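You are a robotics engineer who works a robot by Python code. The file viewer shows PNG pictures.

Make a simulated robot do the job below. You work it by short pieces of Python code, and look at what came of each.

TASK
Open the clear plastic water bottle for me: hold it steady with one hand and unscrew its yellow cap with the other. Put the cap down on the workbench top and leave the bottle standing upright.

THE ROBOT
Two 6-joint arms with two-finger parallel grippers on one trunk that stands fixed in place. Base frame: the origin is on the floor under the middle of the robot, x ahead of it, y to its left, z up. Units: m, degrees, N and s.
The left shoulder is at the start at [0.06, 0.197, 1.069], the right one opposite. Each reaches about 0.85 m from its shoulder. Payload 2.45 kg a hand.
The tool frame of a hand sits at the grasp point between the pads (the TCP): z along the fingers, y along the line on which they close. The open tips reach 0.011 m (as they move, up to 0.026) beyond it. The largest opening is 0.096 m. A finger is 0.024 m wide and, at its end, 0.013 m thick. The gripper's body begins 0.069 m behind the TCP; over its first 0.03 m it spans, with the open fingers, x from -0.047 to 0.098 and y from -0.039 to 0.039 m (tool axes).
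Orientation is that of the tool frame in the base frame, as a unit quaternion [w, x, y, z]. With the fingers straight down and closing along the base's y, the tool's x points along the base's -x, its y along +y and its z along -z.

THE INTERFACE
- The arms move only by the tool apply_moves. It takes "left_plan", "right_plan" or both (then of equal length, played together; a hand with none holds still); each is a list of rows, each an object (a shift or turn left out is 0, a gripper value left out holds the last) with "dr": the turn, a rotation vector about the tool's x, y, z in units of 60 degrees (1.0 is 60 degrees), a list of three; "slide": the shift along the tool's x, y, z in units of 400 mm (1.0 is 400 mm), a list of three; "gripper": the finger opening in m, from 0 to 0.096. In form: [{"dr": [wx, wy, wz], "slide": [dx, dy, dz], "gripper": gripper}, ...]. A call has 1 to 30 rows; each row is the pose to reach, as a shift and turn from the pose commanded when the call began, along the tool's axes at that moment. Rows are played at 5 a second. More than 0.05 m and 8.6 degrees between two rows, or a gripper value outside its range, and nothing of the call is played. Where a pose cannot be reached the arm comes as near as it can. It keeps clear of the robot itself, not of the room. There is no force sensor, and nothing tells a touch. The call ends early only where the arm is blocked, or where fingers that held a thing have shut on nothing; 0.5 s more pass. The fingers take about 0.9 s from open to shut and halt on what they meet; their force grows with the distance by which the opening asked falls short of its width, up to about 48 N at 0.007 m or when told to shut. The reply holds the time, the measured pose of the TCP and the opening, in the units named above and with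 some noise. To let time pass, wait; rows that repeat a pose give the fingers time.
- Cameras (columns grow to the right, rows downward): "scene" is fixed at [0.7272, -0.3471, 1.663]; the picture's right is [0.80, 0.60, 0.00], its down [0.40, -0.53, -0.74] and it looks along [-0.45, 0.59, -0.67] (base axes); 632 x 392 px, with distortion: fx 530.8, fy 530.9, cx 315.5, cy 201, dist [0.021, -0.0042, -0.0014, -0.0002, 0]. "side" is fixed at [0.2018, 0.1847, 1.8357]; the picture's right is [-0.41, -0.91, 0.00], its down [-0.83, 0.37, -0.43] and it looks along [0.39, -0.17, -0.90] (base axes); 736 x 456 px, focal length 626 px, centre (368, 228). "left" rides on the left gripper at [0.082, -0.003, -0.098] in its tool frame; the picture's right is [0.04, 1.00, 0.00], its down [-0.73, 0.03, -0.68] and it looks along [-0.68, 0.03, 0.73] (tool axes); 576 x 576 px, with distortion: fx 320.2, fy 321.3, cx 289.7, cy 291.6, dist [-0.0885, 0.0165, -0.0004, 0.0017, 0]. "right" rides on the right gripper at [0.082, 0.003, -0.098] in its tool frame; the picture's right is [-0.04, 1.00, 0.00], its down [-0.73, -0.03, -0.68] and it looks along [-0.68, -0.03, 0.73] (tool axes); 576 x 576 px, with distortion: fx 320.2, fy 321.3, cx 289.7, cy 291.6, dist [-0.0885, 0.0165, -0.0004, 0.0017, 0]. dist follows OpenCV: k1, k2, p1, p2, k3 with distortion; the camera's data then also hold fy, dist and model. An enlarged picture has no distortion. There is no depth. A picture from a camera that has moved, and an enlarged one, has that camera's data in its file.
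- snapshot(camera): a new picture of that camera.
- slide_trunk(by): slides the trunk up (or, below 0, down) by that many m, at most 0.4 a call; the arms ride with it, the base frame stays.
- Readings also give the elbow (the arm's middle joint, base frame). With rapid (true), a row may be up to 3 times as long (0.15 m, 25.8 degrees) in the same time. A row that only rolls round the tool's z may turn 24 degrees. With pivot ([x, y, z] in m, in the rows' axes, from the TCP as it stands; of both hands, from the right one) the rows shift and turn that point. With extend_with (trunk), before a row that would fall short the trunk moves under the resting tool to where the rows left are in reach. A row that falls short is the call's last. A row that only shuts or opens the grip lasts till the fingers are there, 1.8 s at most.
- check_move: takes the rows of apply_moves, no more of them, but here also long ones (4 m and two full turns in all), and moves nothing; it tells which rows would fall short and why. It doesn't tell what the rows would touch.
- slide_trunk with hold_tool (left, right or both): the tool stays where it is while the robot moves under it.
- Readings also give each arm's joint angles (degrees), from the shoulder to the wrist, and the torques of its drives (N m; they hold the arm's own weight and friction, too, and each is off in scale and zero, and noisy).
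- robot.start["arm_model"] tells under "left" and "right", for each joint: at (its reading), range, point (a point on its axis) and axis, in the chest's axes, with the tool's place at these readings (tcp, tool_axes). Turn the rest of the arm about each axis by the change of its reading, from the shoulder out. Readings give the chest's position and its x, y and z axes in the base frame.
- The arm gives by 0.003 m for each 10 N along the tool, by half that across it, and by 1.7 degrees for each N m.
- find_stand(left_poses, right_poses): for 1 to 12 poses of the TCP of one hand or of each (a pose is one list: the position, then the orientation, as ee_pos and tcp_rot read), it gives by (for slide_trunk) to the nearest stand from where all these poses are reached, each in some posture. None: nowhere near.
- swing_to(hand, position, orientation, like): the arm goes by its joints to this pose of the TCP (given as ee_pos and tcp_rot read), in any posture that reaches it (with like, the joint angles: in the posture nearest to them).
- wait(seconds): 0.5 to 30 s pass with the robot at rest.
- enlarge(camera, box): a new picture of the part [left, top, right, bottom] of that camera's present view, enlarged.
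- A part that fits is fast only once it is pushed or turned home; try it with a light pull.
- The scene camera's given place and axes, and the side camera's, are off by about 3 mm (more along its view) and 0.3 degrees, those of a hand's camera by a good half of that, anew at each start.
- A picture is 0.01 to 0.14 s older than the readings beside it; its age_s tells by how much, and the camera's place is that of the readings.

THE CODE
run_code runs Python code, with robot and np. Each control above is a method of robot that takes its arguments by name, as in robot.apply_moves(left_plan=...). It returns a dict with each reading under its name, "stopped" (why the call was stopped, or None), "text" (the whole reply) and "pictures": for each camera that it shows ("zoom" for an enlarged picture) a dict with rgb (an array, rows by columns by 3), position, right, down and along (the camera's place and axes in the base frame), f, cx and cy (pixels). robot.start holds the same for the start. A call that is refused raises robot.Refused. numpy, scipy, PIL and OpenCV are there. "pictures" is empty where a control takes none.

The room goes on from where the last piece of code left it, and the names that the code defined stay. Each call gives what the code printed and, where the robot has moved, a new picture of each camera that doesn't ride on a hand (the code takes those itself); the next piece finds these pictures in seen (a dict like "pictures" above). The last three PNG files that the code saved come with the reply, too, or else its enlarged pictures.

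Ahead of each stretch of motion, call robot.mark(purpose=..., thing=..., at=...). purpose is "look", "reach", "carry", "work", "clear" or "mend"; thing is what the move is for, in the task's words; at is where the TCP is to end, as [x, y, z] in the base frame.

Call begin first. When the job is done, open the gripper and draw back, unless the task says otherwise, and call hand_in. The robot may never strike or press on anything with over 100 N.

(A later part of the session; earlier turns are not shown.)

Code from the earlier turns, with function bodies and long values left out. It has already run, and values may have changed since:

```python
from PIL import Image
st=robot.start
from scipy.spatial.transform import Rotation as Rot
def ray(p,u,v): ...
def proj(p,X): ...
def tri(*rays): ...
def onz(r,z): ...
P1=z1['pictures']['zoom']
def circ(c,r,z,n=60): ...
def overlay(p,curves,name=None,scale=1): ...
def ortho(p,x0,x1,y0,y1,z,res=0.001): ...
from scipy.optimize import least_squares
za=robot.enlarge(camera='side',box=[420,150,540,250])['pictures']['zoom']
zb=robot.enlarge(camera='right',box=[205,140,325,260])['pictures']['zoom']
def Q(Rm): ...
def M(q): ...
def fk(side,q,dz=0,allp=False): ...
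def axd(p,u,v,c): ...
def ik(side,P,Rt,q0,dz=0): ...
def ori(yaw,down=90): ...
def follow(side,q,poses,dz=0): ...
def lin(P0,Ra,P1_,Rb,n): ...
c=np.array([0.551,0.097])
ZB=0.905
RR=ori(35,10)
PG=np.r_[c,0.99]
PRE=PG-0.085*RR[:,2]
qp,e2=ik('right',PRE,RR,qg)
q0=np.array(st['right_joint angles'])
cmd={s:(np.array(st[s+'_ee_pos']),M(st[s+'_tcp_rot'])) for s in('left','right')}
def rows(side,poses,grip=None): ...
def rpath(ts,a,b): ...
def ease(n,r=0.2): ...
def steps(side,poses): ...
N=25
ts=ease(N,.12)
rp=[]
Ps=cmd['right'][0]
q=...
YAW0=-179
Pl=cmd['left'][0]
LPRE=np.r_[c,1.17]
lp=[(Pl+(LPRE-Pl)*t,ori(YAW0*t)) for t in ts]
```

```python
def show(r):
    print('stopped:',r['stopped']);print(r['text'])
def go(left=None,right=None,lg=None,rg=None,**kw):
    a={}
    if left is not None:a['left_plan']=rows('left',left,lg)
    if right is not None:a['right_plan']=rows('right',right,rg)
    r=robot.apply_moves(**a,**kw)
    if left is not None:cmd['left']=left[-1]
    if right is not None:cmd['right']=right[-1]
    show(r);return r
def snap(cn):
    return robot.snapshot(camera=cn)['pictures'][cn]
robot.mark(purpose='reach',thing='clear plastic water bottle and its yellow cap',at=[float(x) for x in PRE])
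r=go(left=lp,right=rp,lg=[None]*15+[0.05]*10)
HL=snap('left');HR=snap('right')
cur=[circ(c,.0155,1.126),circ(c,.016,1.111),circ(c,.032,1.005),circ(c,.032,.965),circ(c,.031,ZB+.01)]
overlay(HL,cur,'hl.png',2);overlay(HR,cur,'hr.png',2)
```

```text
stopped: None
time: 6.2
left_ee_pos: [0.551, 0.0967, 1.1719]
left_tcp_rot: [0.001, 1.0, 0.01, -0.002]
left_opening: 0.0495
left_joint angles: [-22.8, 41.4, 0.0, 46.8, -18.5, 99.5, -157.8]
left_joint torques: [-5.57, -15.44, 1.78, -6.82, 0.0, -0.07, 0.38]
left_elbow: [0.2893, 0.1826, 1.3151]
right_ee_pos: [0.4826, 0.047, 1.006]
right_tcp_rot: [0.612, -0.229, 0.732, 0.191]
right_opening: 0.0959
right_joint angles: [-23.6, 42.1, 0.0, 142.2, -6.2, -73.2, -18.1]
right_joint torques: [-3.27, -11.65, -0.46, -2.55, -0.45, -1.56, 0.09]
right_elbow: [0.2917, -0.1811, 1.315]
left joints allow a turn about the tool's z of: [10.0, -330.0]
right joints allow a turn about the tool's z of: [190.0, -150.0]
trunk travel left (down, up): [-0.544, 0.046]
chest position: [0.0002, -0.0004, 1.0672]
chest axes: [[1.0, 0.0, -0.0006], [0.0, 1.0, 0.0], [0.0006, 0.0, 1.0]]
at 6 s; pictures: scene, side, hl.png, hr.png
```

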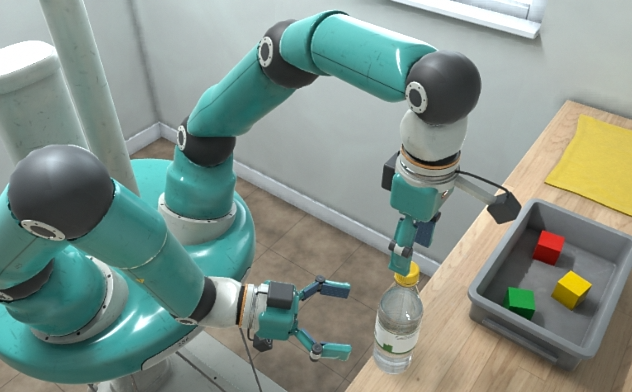

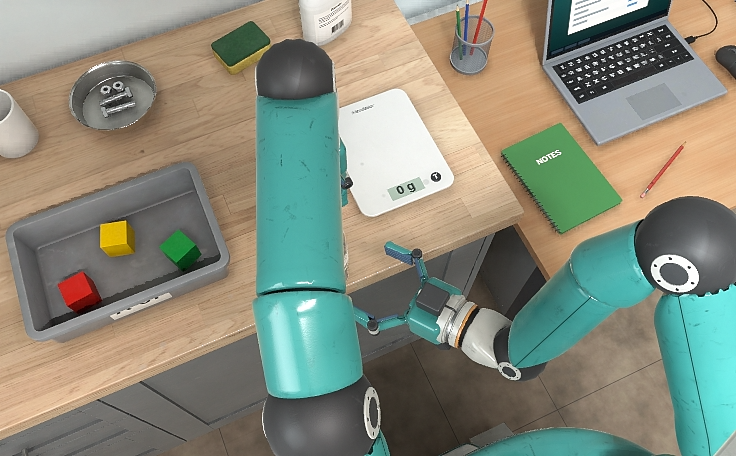

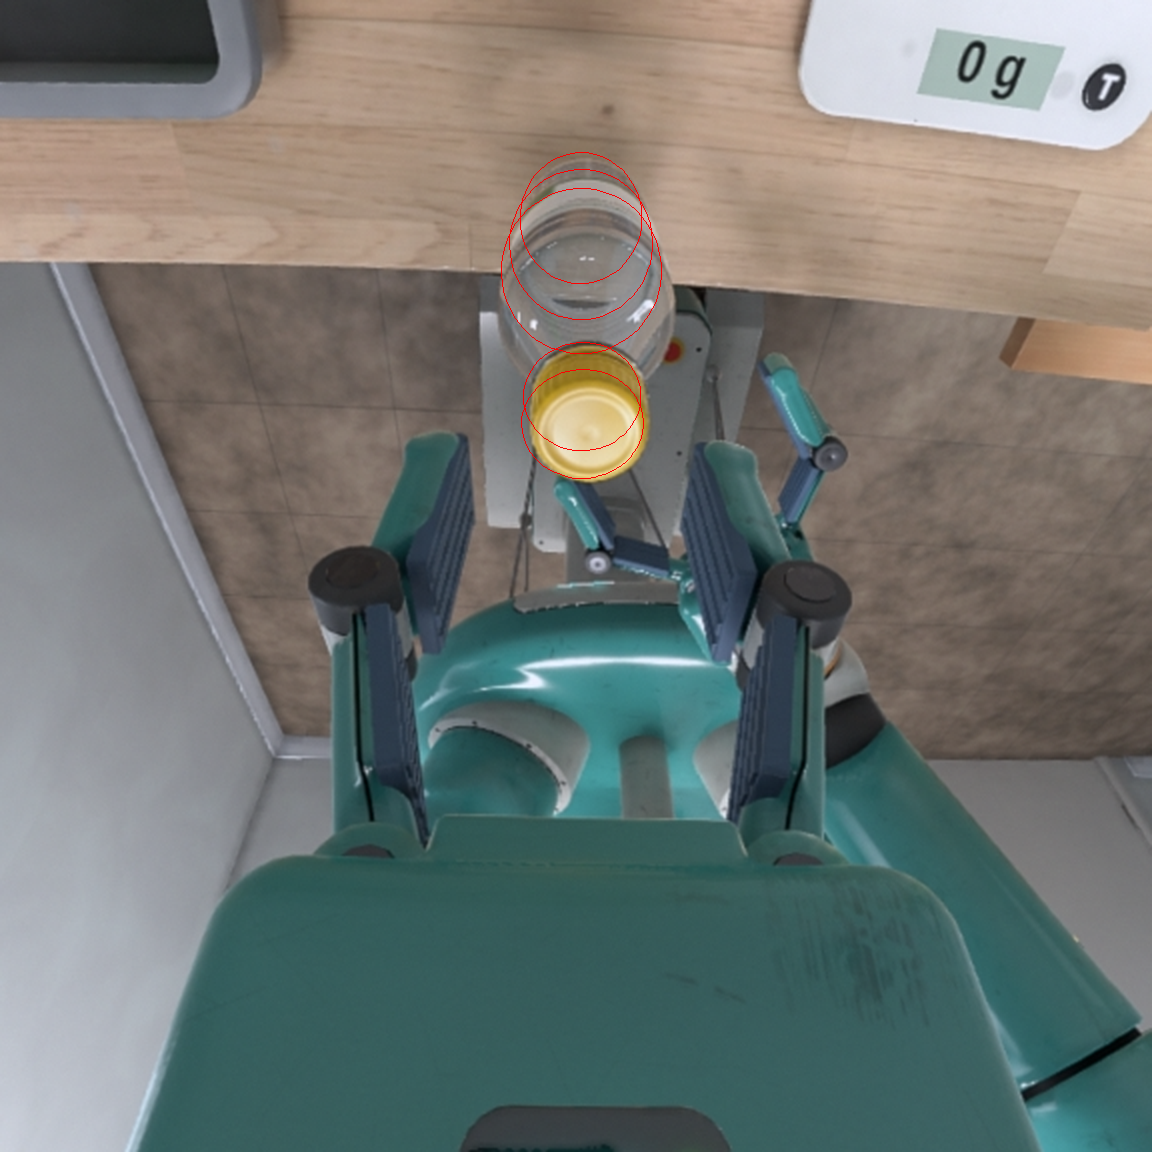

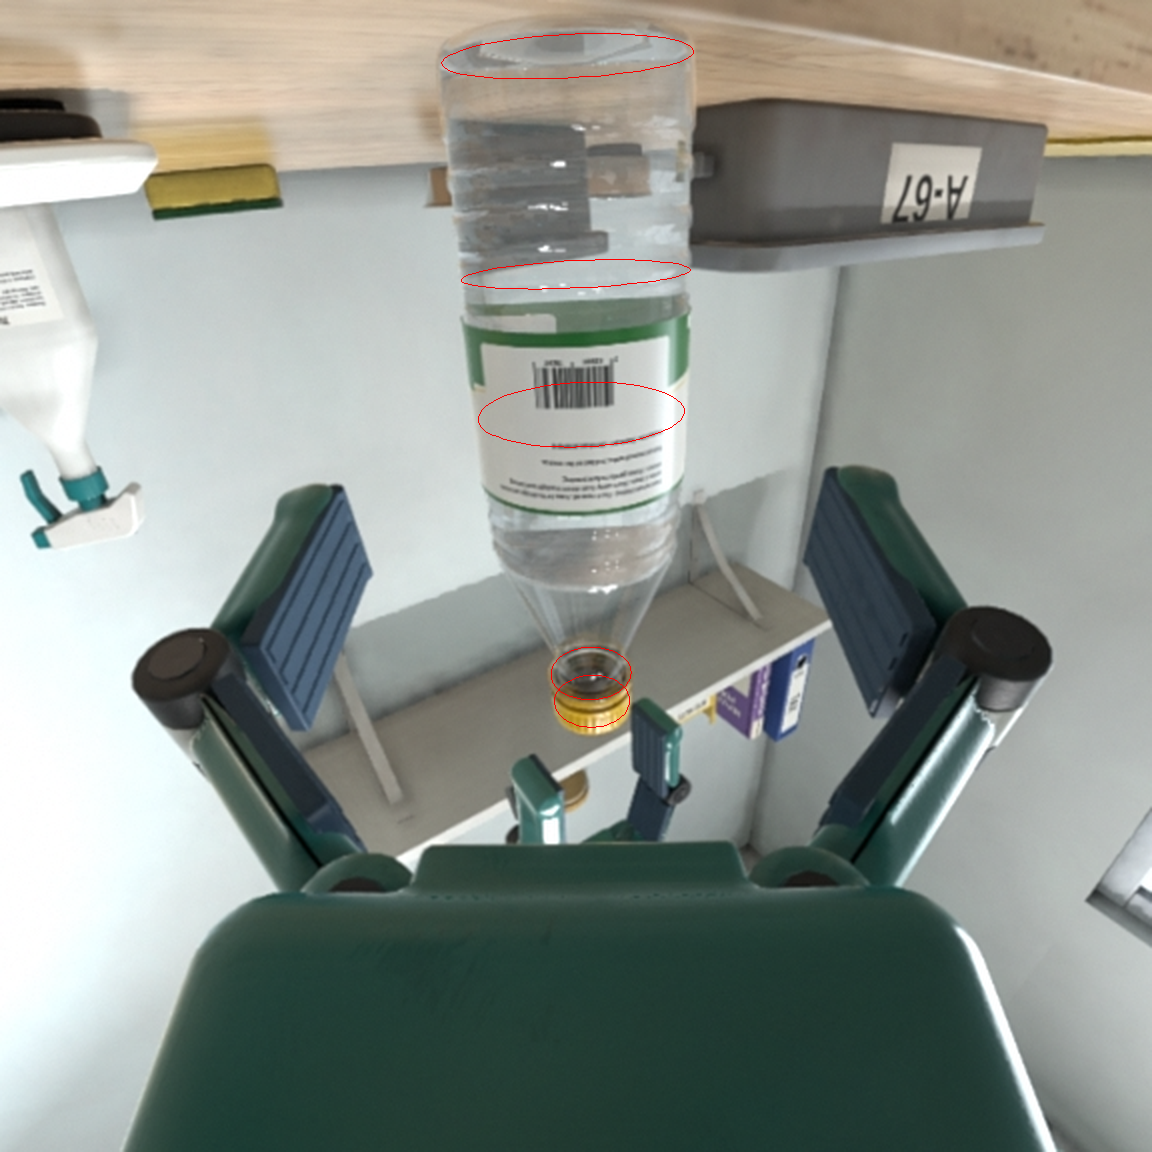

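```python
def zoom(cn,box): return robot.enlarge(camera=cn,box=box)['pictures']['zoom']
ZL=zoom('left',[235,145,355,265]);ZR=zoom('right',[240,305,360,425]);ZS=zoom('scene',[365,225,445,305])
c2=np.array([0.5495,0.0955])
cur=[circ(c2,.0155,1.127),circ(c2,.0158,1.113)]
overlay(ZL,cur,'a.png',2);overlay(ZR,cur,'b.png',2);overlay(ZS,[],'c.png',2)
```

```text
at 6 s; pictures: a.png, b.png, c.png
```

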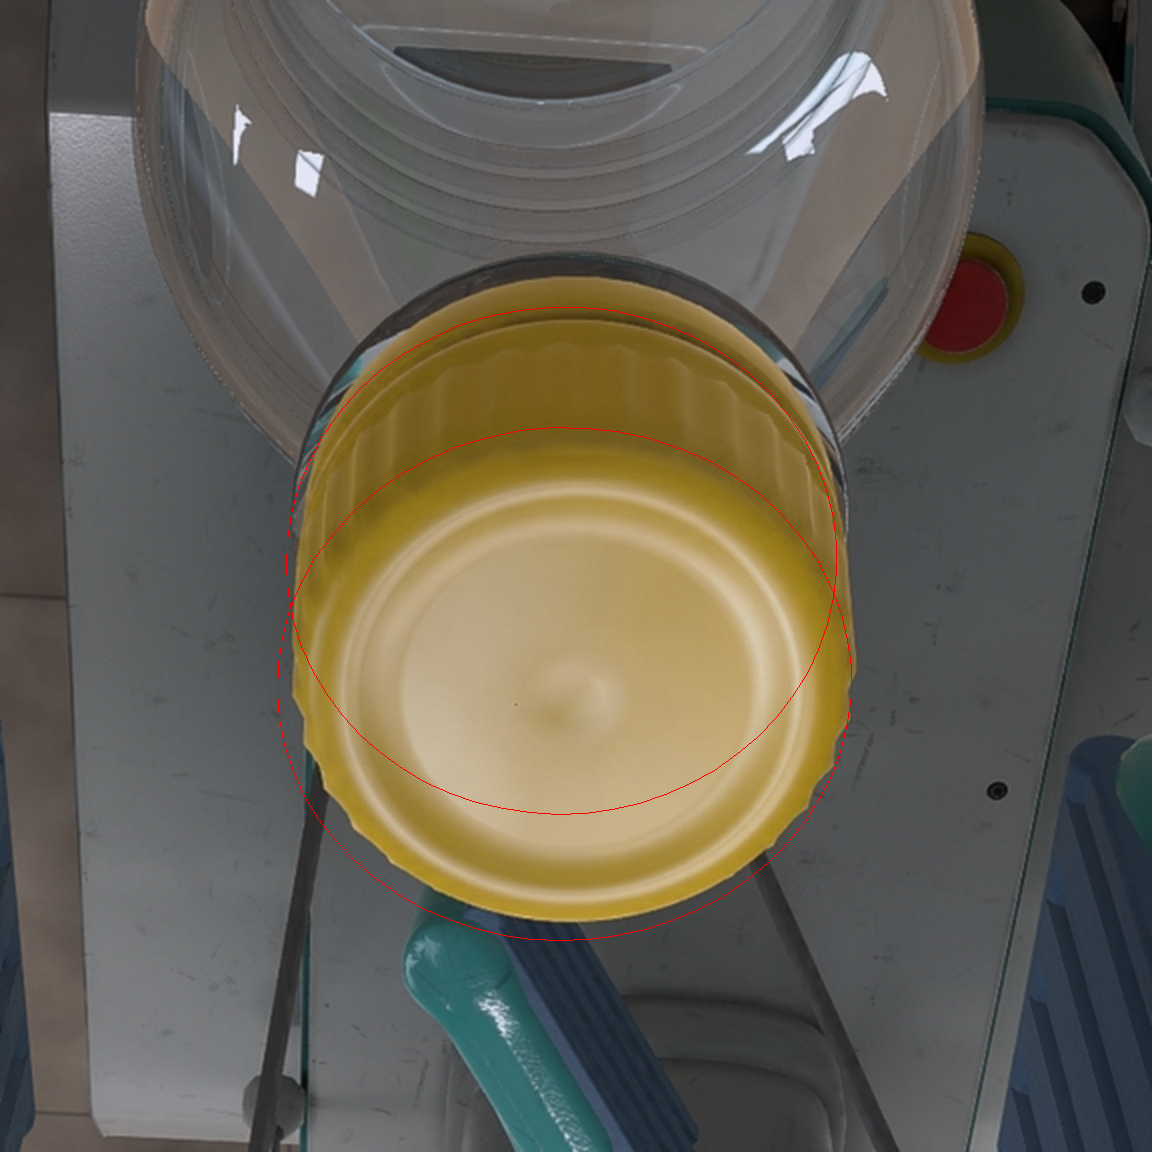

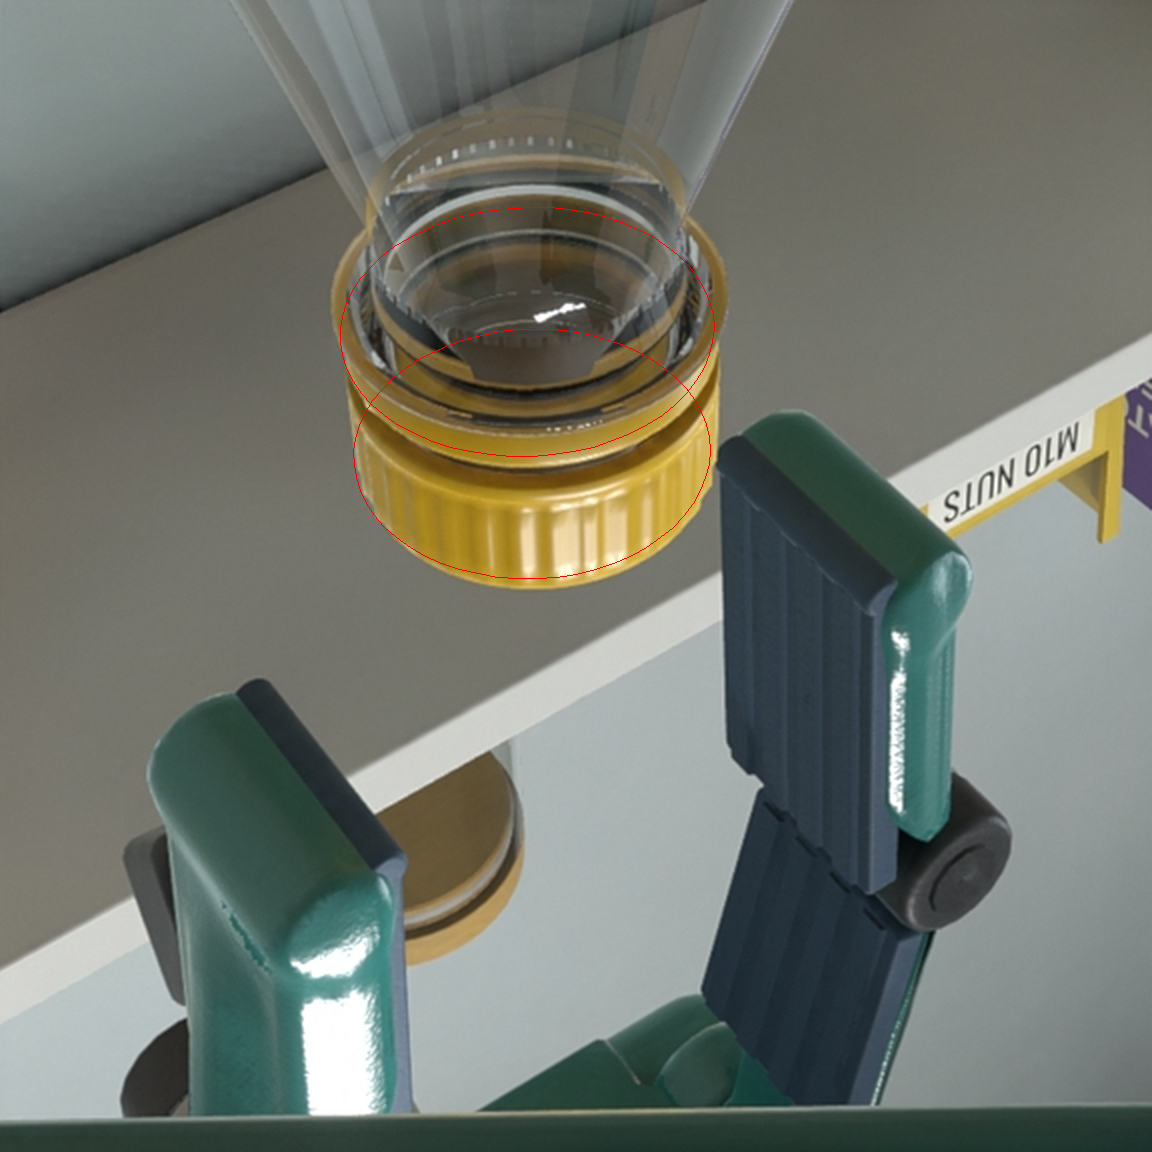

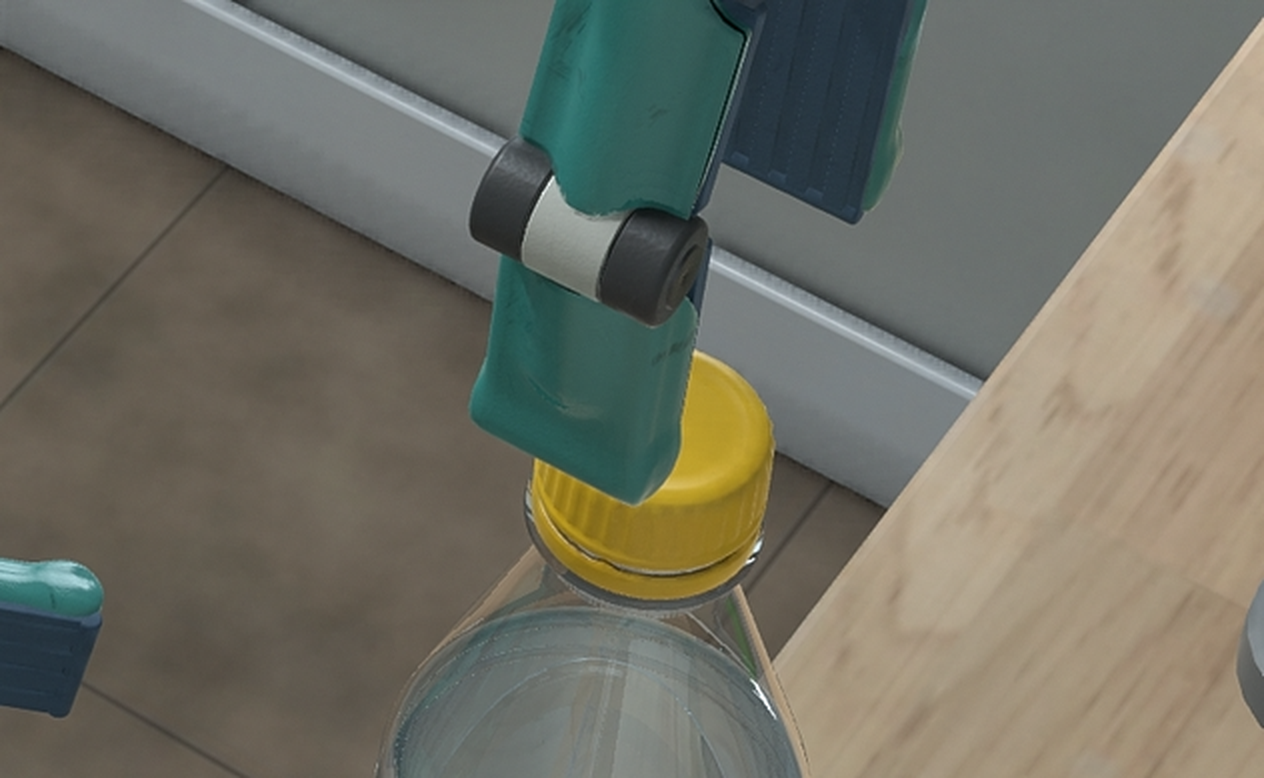

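```python
np.set_printoptions(precision=4)
def r2(p,u,v): return ray(p,(u+.5)/2-.5,(v+.5)/2-.5)
def fitcirc(obs,x0):
    def f(x):
        return [ (np.linalg.norm(onz(rr,x[2])[:2]-x[:2])-x[3])*1000 for rr in obs]
    s=least_squares(f,x0);return s.x,np.abs(s.fun).max()
fl=[r2(ZL,*a) for a in[(570,253),(400,312),(740,305),(296,480),(846,480)]]+[r2(ZR,*a) for a in[(331,300),(728,295),(530,435),(400,400),(660,398),(360,232),(695,222)]]
print('flange',fitcirc(fl,[.55,.095,1.108,.0165]))
lo=[r2(ZL,*a) for a in[(570,319),(420,364),(720,360),(340,450),(800,440)]]+[r2(ZR,*a) for a in[(530,487),(420,463),(640,461),(360,410),(705,408)]]
print('cap lower edge',fitcirc(lo,[.55,.095,1.114,.015]))
for z in(1.126,1.128,1.13): print('top centre',onz(r2(ZL,572,697),z))
def ony(rr,y): o,d=rr;return o+d*(y-o[1])/d[1]
for a in [(722,465),(875,612)]:print('tip +y',ony(r2(ZR,*a),.0967+.02475))
for a in [(265,682),(405,862)]:print('tip -y',ony(r2(ZR,*a),.0967-.02475))
for a in [(467,436),(474,521)]:print('L tip +y',ony(r2(HL,*a),.0967+.02475))
for a in [(695,444),(681,527)]:print('L tip -y',ony(r2(HL,*a),.0967-.02475))
print('knot',tri(r2(HL,607,109),ray(P1,366,373)))
print('plank',tri(r2(HL,1079,191),ray(za,281,217),ray(zb,361,317)),tri(r2(HL,1044,271),ray(za,333,309),ray(zb,356,206)))
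print([axd(HR,(u+.5)/2-.5,(v+.5)/2-.5,np.array([.5497,.0952])) for u,v in[(468,360),(689,350),(482,480),(685,470),(442,90),(695,80)]])
```

```text
flange (array([0.5492, 0.0953, 1.109 , 0.0168]), np.float64(0.7958964853292845))
cap lower edge (array([0.5484, 0.0951, 1.1144, 0.0164]), np.float64(0.5593727204236953))
top centre [0.5492 0.095  1.126 ]
top centre [0.5503 0.0951 1.128 ]
top centre [0.5515 0.0952 1.13  ]
tip +y [0.5556 0.1215 1.1486]
tip +y [0.5331 0.1215 1.1495]
tip -y [0.5587 0.0719 1.1491]
tip -y [0.5359 0.0719 1.1508]
L tip +y [0.5652 0.1215 1.1573]
L tip +y [0.5418 0.1215 1.155 ]
L tip -y [0.5587 0.0719 1.1446]
L tip -y [0.5372 0.0719 1.1475]
knot (array([0.5981, 0.0875, 0.9093]), [0.002224352230198722, 0.0022243522301986663])
plank (array([ 0.5893, -0.1584,  0.9122]), [0.001845580025149501, 0.0012699335548338408, 0.0022252617102997466]) (array([ 0.5486, -0.1581,  0.9131]), [0.000672918870092321, 0.0014202214586338626, 0.001432927933774601])
[(-0.0317, 0.9863), (0.033, 0.9862), (-0.0319, 1.0237), (0.0335, 1.0231), (-0.0305, 0.9206), (0.032, 0.9212)]
at 6 s; pictures: none, as the robot has not moved
```

```python
c=np.array([.550,.094])
PG=np.r_[c+[0,.0012],0.998]
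P0_=cmd['right'][0]
rp=[(P0_+(PG-P0_)*t,RR) for t in ease(6,.35)]+[(PG,RR)]
robot.mark(purpose='reach',thing='clear plastic water bottle',at=[float(x) for x in PG])
r=go(right=rp,rg=[None]*6+[0.058])
HL=snap('left');HR=snap('right');ZL2=zoom('left',[235,145,355,265])
overlay(ZL2,[circ(c2,.0155,1.127),circ(c2,.0158,1.113)],'a.png',2);overlay(HL,[],'hl.png',2);overlay(HR,[],'hr.png',1)
```

```text
stopped: None
time: 9.5
left_ee_pos: [0.5515, 0.0968, 1.1716]
left_tcp_rot: [0.001, 1.0, 0.01, -0.002]
left_opening: 0.0495
left_joint angles: [-22.8, 41.4, 0.0, 46.7, -18.5, 99.5, -157.8]
left_joint torques: [-5.59, -15.07, 1.32, -6.69, 0.0, 0.01, 0.36]
left_elbow: [0.2893, 0.1826, 1.3151]
right_ee_pos: [0.5479, 0.0958, 0.9979]
right_tcp_rot: [0.61, -0.229, 0.734, 0.191]
right_opening: 0.0608
right_joint angles: [-25.7, 48.6, 0.0, 125.0, -4.4, -62.4, -17.0]
right_joint torques: [-4.76, -15.89, -0.37, -4.7, -0.55, -2.54, 0.09]
right_elbow: [0.3088, -0.1506, 1.2911]
right joints allow a turn about the tool's z of: [190.0, -150.0]
trunk travel left (down, up): [-0.544, 0.046]
chest position: [0.0017, 0.0003, 1.0667]
chest axes: [[1.0, 0.0, -0.001], [0.0, 1.0, -0.0001], [0.001, 0.0001, 1.0]]
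at 10 s; pictures: scene, side, a.png, hl.png, hr.png
```

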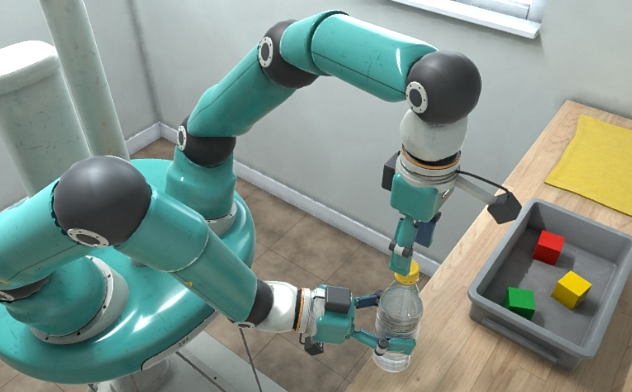

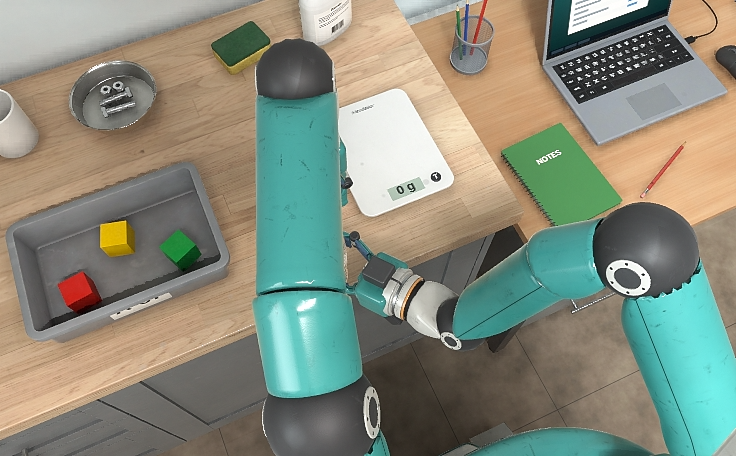

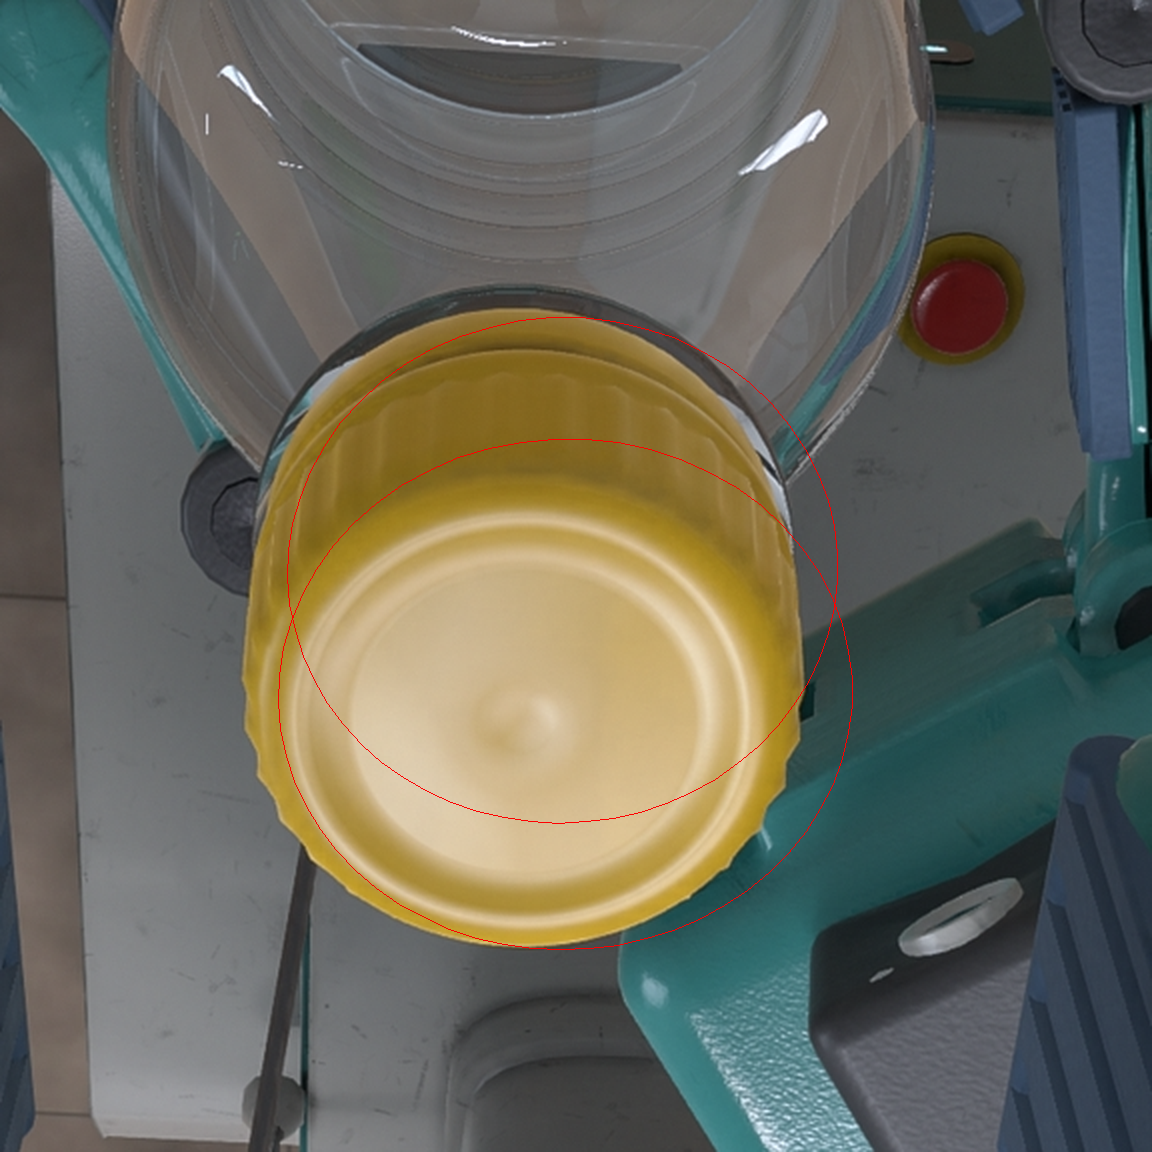

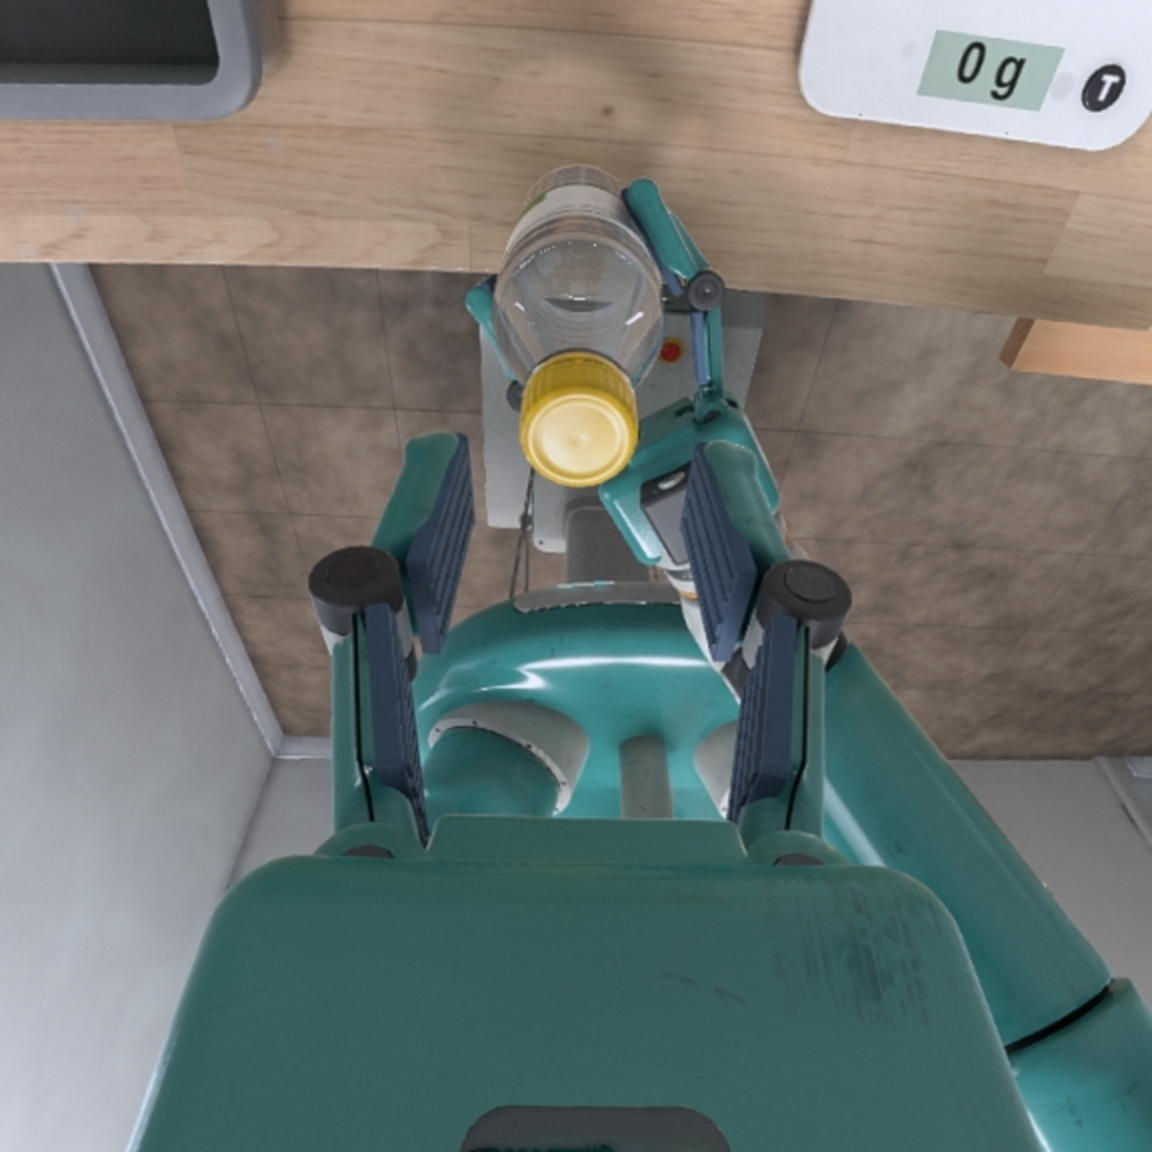

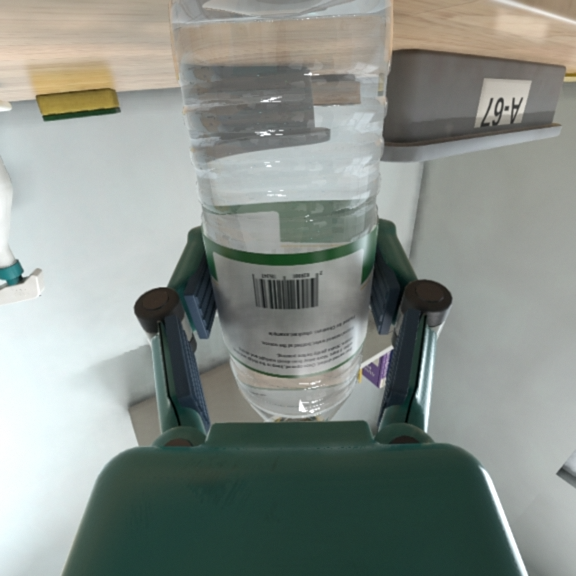

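```python
cc=np.array([.5484,.097]);LG=np.r_[cc,1.139]
P0_=cmd['left'][0]
lp=[(P0_+(LG-P0_)*t,ori(YAW0-6*t)) for t in ease(4,.4)]
robot.mark(purpose='reach',thing='yellow cap',at=[float(x) for x in LG])
r=go(left=lp,lg=0.042)
ZL=zoom('left',[220,170,360,310]);ZS=zoom('scene',[365,225,445,305])
overlay(ZL,[],'a.png',2);overlay(ZS,[],'c.png',2)
```

```text
stopped: None
time: 10.9
left_ee_pos: [0.5487, 0.0968, 1.14]
left_tcp_rot: [0.0, 0.999, -0.04, -0.004]
left_opening: 0.0416
left_joint angles: [-21.7, 39.1, 0.0, 56.9, -18.4, 91.9, -162.2]
left_joint torques: [-5.36, -15.21, 1.23, -6.36, 0.05, 0.02, 0.39]
left_elbow: [0.281, 0.1938, 1.3222]
right_ee_pos: [0.5493, 0.0956, 0.9983]
right_tcp_rot: [0.611, -0.229, 0.733, 0.192]
right_opening: 0.0608
right_joint angles: [-25.7, 48.6, 0.0, 125.0, -4.5, -62.5, -17.0]
right_joint torques: [-4.65, -16.15, -0.44, -4.8, -0.61, -2.49, 0.08]
right_elbow: [0.306, -0.1509, 1.2935]
left joints allow a turn about the tool's z of: [10.0, -330.0]
trunk travel left (down, up): [-0.544, 0.046]
chest position: [0.0016, 0.0003, 1.0668]
chest axes: [[1.0, 0.0, -0.001], [0.0, 1.0, -0.0001], [0.001, 0.0001, 1.0]]
at 11 s; pictures: scene, side, a.png, c.png
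```

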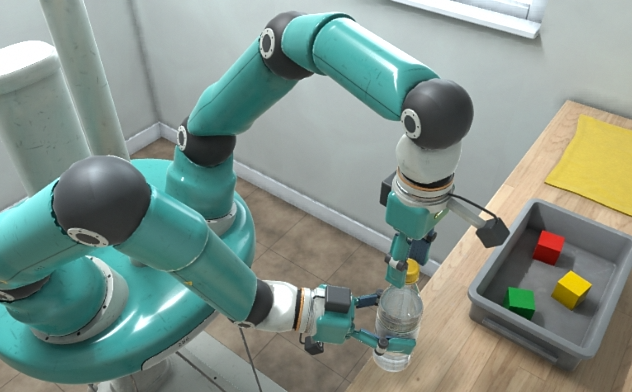

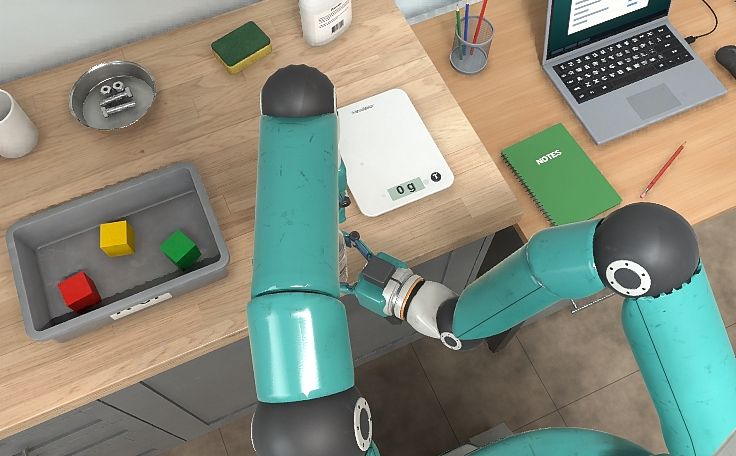

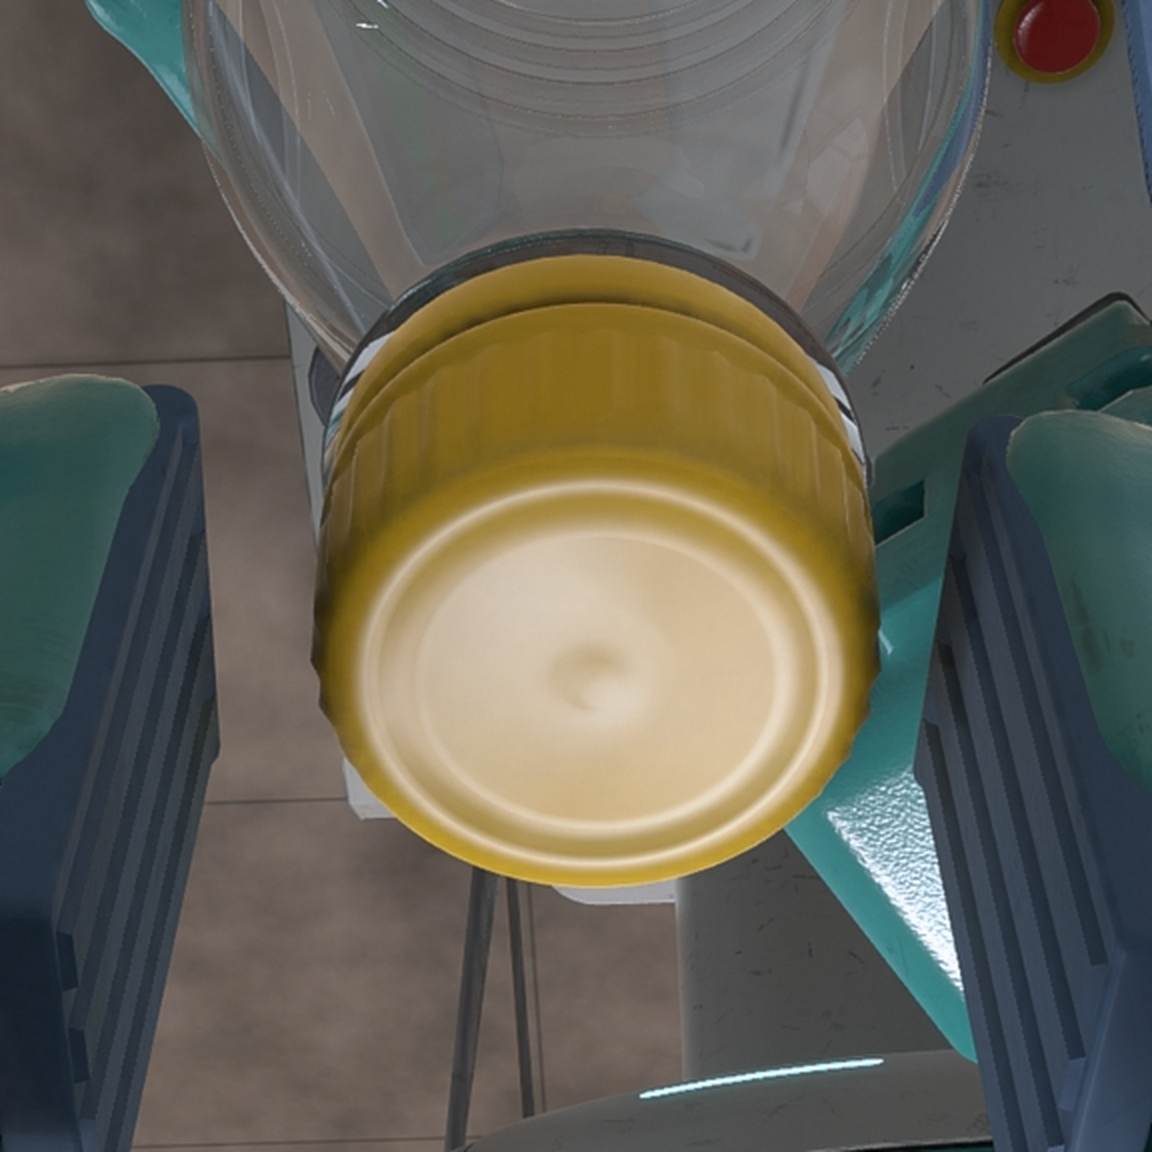

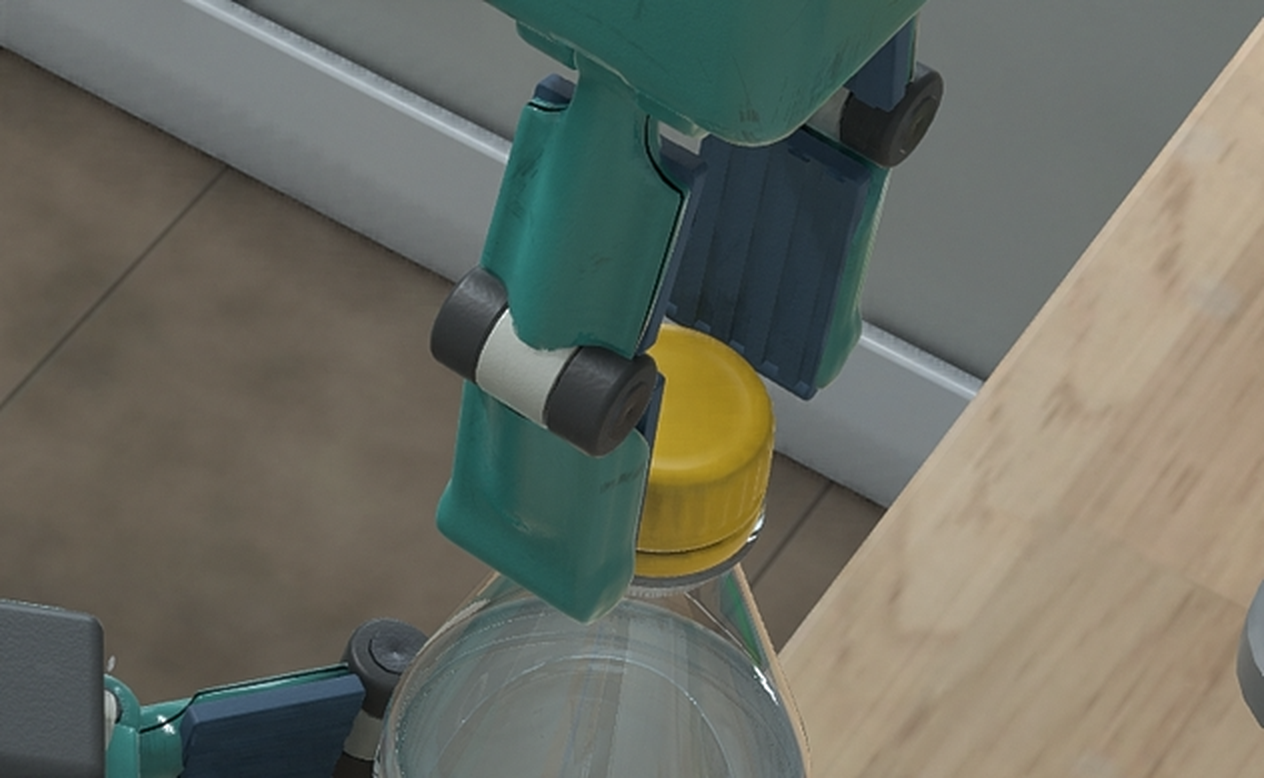

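```python
A,e=tri(r2(ZL,196,398),r2(ZS,806,398));B,e2=tri(r2(ZL,595,676),r2(ZS,660,398));print(A,e,B,e2,B-A)
Pm=np.array(r['left_ee_pos']);Rm=M(r['left_tcp_rot'])
for t in [(.011,-.0208,.024),(-.011,-.0208,.024),(.011,.0208,.024),(-.011,.0208,.024),(.012,.0338,.022),(-.012,.0338,.022)]:
    X=Pm+Rm@t;print(t,X,proj(ZL,X)*2+.5,proj(ZS,X)*2+.5)
print('two left views',tri(r2(ZL,595,676),r2(ZL2,521,722)))
print('cap r/z from size')
for z in(1.120,1.123,1.126,1.129):
    print(z,np.linalg.norm(onz(r2(ZL,312,650),z)-onz(r2(ZL,880,650),z)),np.linalg.norm(onz(r2(ZL2,243,690),z)-onz(r2(ZL2,804,690),z)))
ZR=zoom('right',[240,360,360,450]);overlay(ZR,[],'b.png',1)
```

```text
[0.557  0.1198 1.1136] [0.002490362671386962, 0.002490362671387048] [0.5443 0.0988 1.1235] [0.002817436410345951, 0.0028174364103460653] [-0.0126 -0.021   0.0099]
(0.011, -0.0208, 0.024) [0.5611 0.1167 1.1159] [[226.9981 394.3884]] [[832.6851 430.8484]]
(-0.011, -0.0208, 0.024) [0.5392 0.1184 1.1161] [[246.5387 729.5817]] [[700.1304 350.2266]]
(0.011, 0.0208, 0.024) [0.5578 0.0752 1.1159] [[1010.285   421.3333]] [[661.419  607.7786]]
(-0.011, 0.0208, 0.024) [0.5359 0.077  1.1161] [[953.3133 751.4268]] [[527.1445 521.8018]]
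(0.012, 0.0338, 0.022) [0.5578 0.0622 1.1179] [[1263.8861  432.517 ]] [[613.5315 660.1637]]
(-0.012, 0.0338, 0.022) [0.5339 0.0641 1.1181] [[1174.506   792.4606]] [[466.1618 564.3971]]
two left views (array([0.5436, 0.0977, 1.1181]), [0.00016010019977711834, 0.00016010019977718206])
cap r/z from size
1.12 0.0313844193278645 0.0316638825391259
1.123 0.03058447660922737 0.031037288557480933
1.126 0.029784533890590242 0.03041069457583599
1.129 0.02898459117195306 0.029784100594190996
at 11 s; pictures: b.png
```

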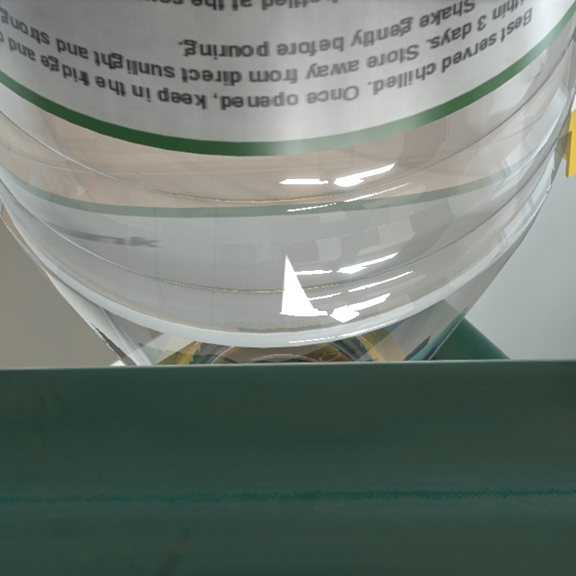

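```python
yaw=YAW0-6
LG=LG+[0,-.001,-.001]
robot.mark(purpose='reach',thing='yellow cap',at=[float(x) for x in LG])
r=go(left=[(LG,ori(yaw))]*2,lg=[None,0.02])
ZLa=zoom('left',[220,170,360,310]);ZSa=zoom('scene',[365,225,445,305]);HRa=snap('right')
assert 0.025<r['left_opening']<0.033
robot.mark(purpose='work',thing='yellow cap',at=[float(x) for x in LG])
r=go(left=[(LG,ori(yaw+a)) for a in(5,14,27,43,60)]);yaw+=60
ZL=zoom('left',[220,170,360,310]);ZS=zoom('scene',[365,225,445,305]);HR=snap('right')
def side_by(ps,name): Image.fromarray(np.hstack([p['rgb'] for p in ps])).save(name)
side_by([ZLa,ZL],'a.png');side_by([HRa,HR],'b.png');side_by([ZSa,ZS],'c.png')
```

```text
stopped: None
time: 11.8
left_ee_pos: [0.5477, 0.0963, 1.1389]
left_tcp_rot: [0.0, 0.999, -0.044, -0.002]
left_opening: 0.0313
left_joint angles: [-21.9, 39.1, 0.0, 57.1, -18.6, 91.7, -162.3]
left_joint torques: [-5.55, -14.46, 1.41, -7.12, -0.02, -0.16, 0.32]
left_elbow: [0.2798, 0.1939, 1.3219]
right_ee_pos: [0.5495, 0.0956, 0.9979]
right_tcp_rot: [0.61, -0.23, 0.733, 0.193]
right_opening: 0.0608
right_joint angles: [-25.7, 48.5, 0.0, 124.9, -4.5, -62.3, -16.9]
right_joint torques: [-4.91, -16.54, -0.47, -5.21, -0.82, -2.84, 0.05]
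right_elbow: [0.306, -0.1509, 1.2935]
left joints allow a turn about the tool's z of: [10.0, -330.0]
trunk travel left (down, up): [-0.544, 0.046]
chest position: [0.0017, 0.0002, 1.0668]
chest axes: [[1.0, 0.0, -0.0011], [0.0, 1.0, 0.0], [0.0011, 0.0, 1.0]]
stopped: None
time: 13.5
left_ee_pos: [0.5472, 0.0963, 1.1393]
left_tcp_rot: [0.002, 0.885, 0.465, -0.002]
left_opening: 0.0313
left_joint angles: [-21.9, 38.7, 0.0, 57.7, -18.3, 91.2, -102.0]
left_joint torques: [-4.83, -14.42, 1.86, -6.07, -0.59, -0.05, 0.41]
left_elbow: [0.2788, 0.1992, 1.3237]
right_ee_pos: [0.5475, 0.0961, 0.9994]
right_tcp_rot: [0.615, -0.231, 0.729, 0.192]
right_opening: 0.0595
right_joint angles: [-25.7, 48.8, 0.0, 124.9, -4.8, -63.1, -17.2]
right_joint torques: [-3.53, -15.61, -0.44, -4.64, -0.41, -2.46, 0.22]
right_elbow: [0.3105, -0.152, 1.292]
left joints allow a turn about the tool's z of: [70.0, -270.0]
trunk travel left (down, up): [-0.544, 0.046]
chest position: [0.0015, 0.0002, 1.0668]
chest axes: [[1.0, 0.0, -0.0008], [0.0, 1.0, 0.0], [0.0008, 0.0, 1.0]]
at 14 s; pictures: scene, side, a.png, b.png, c.png
```

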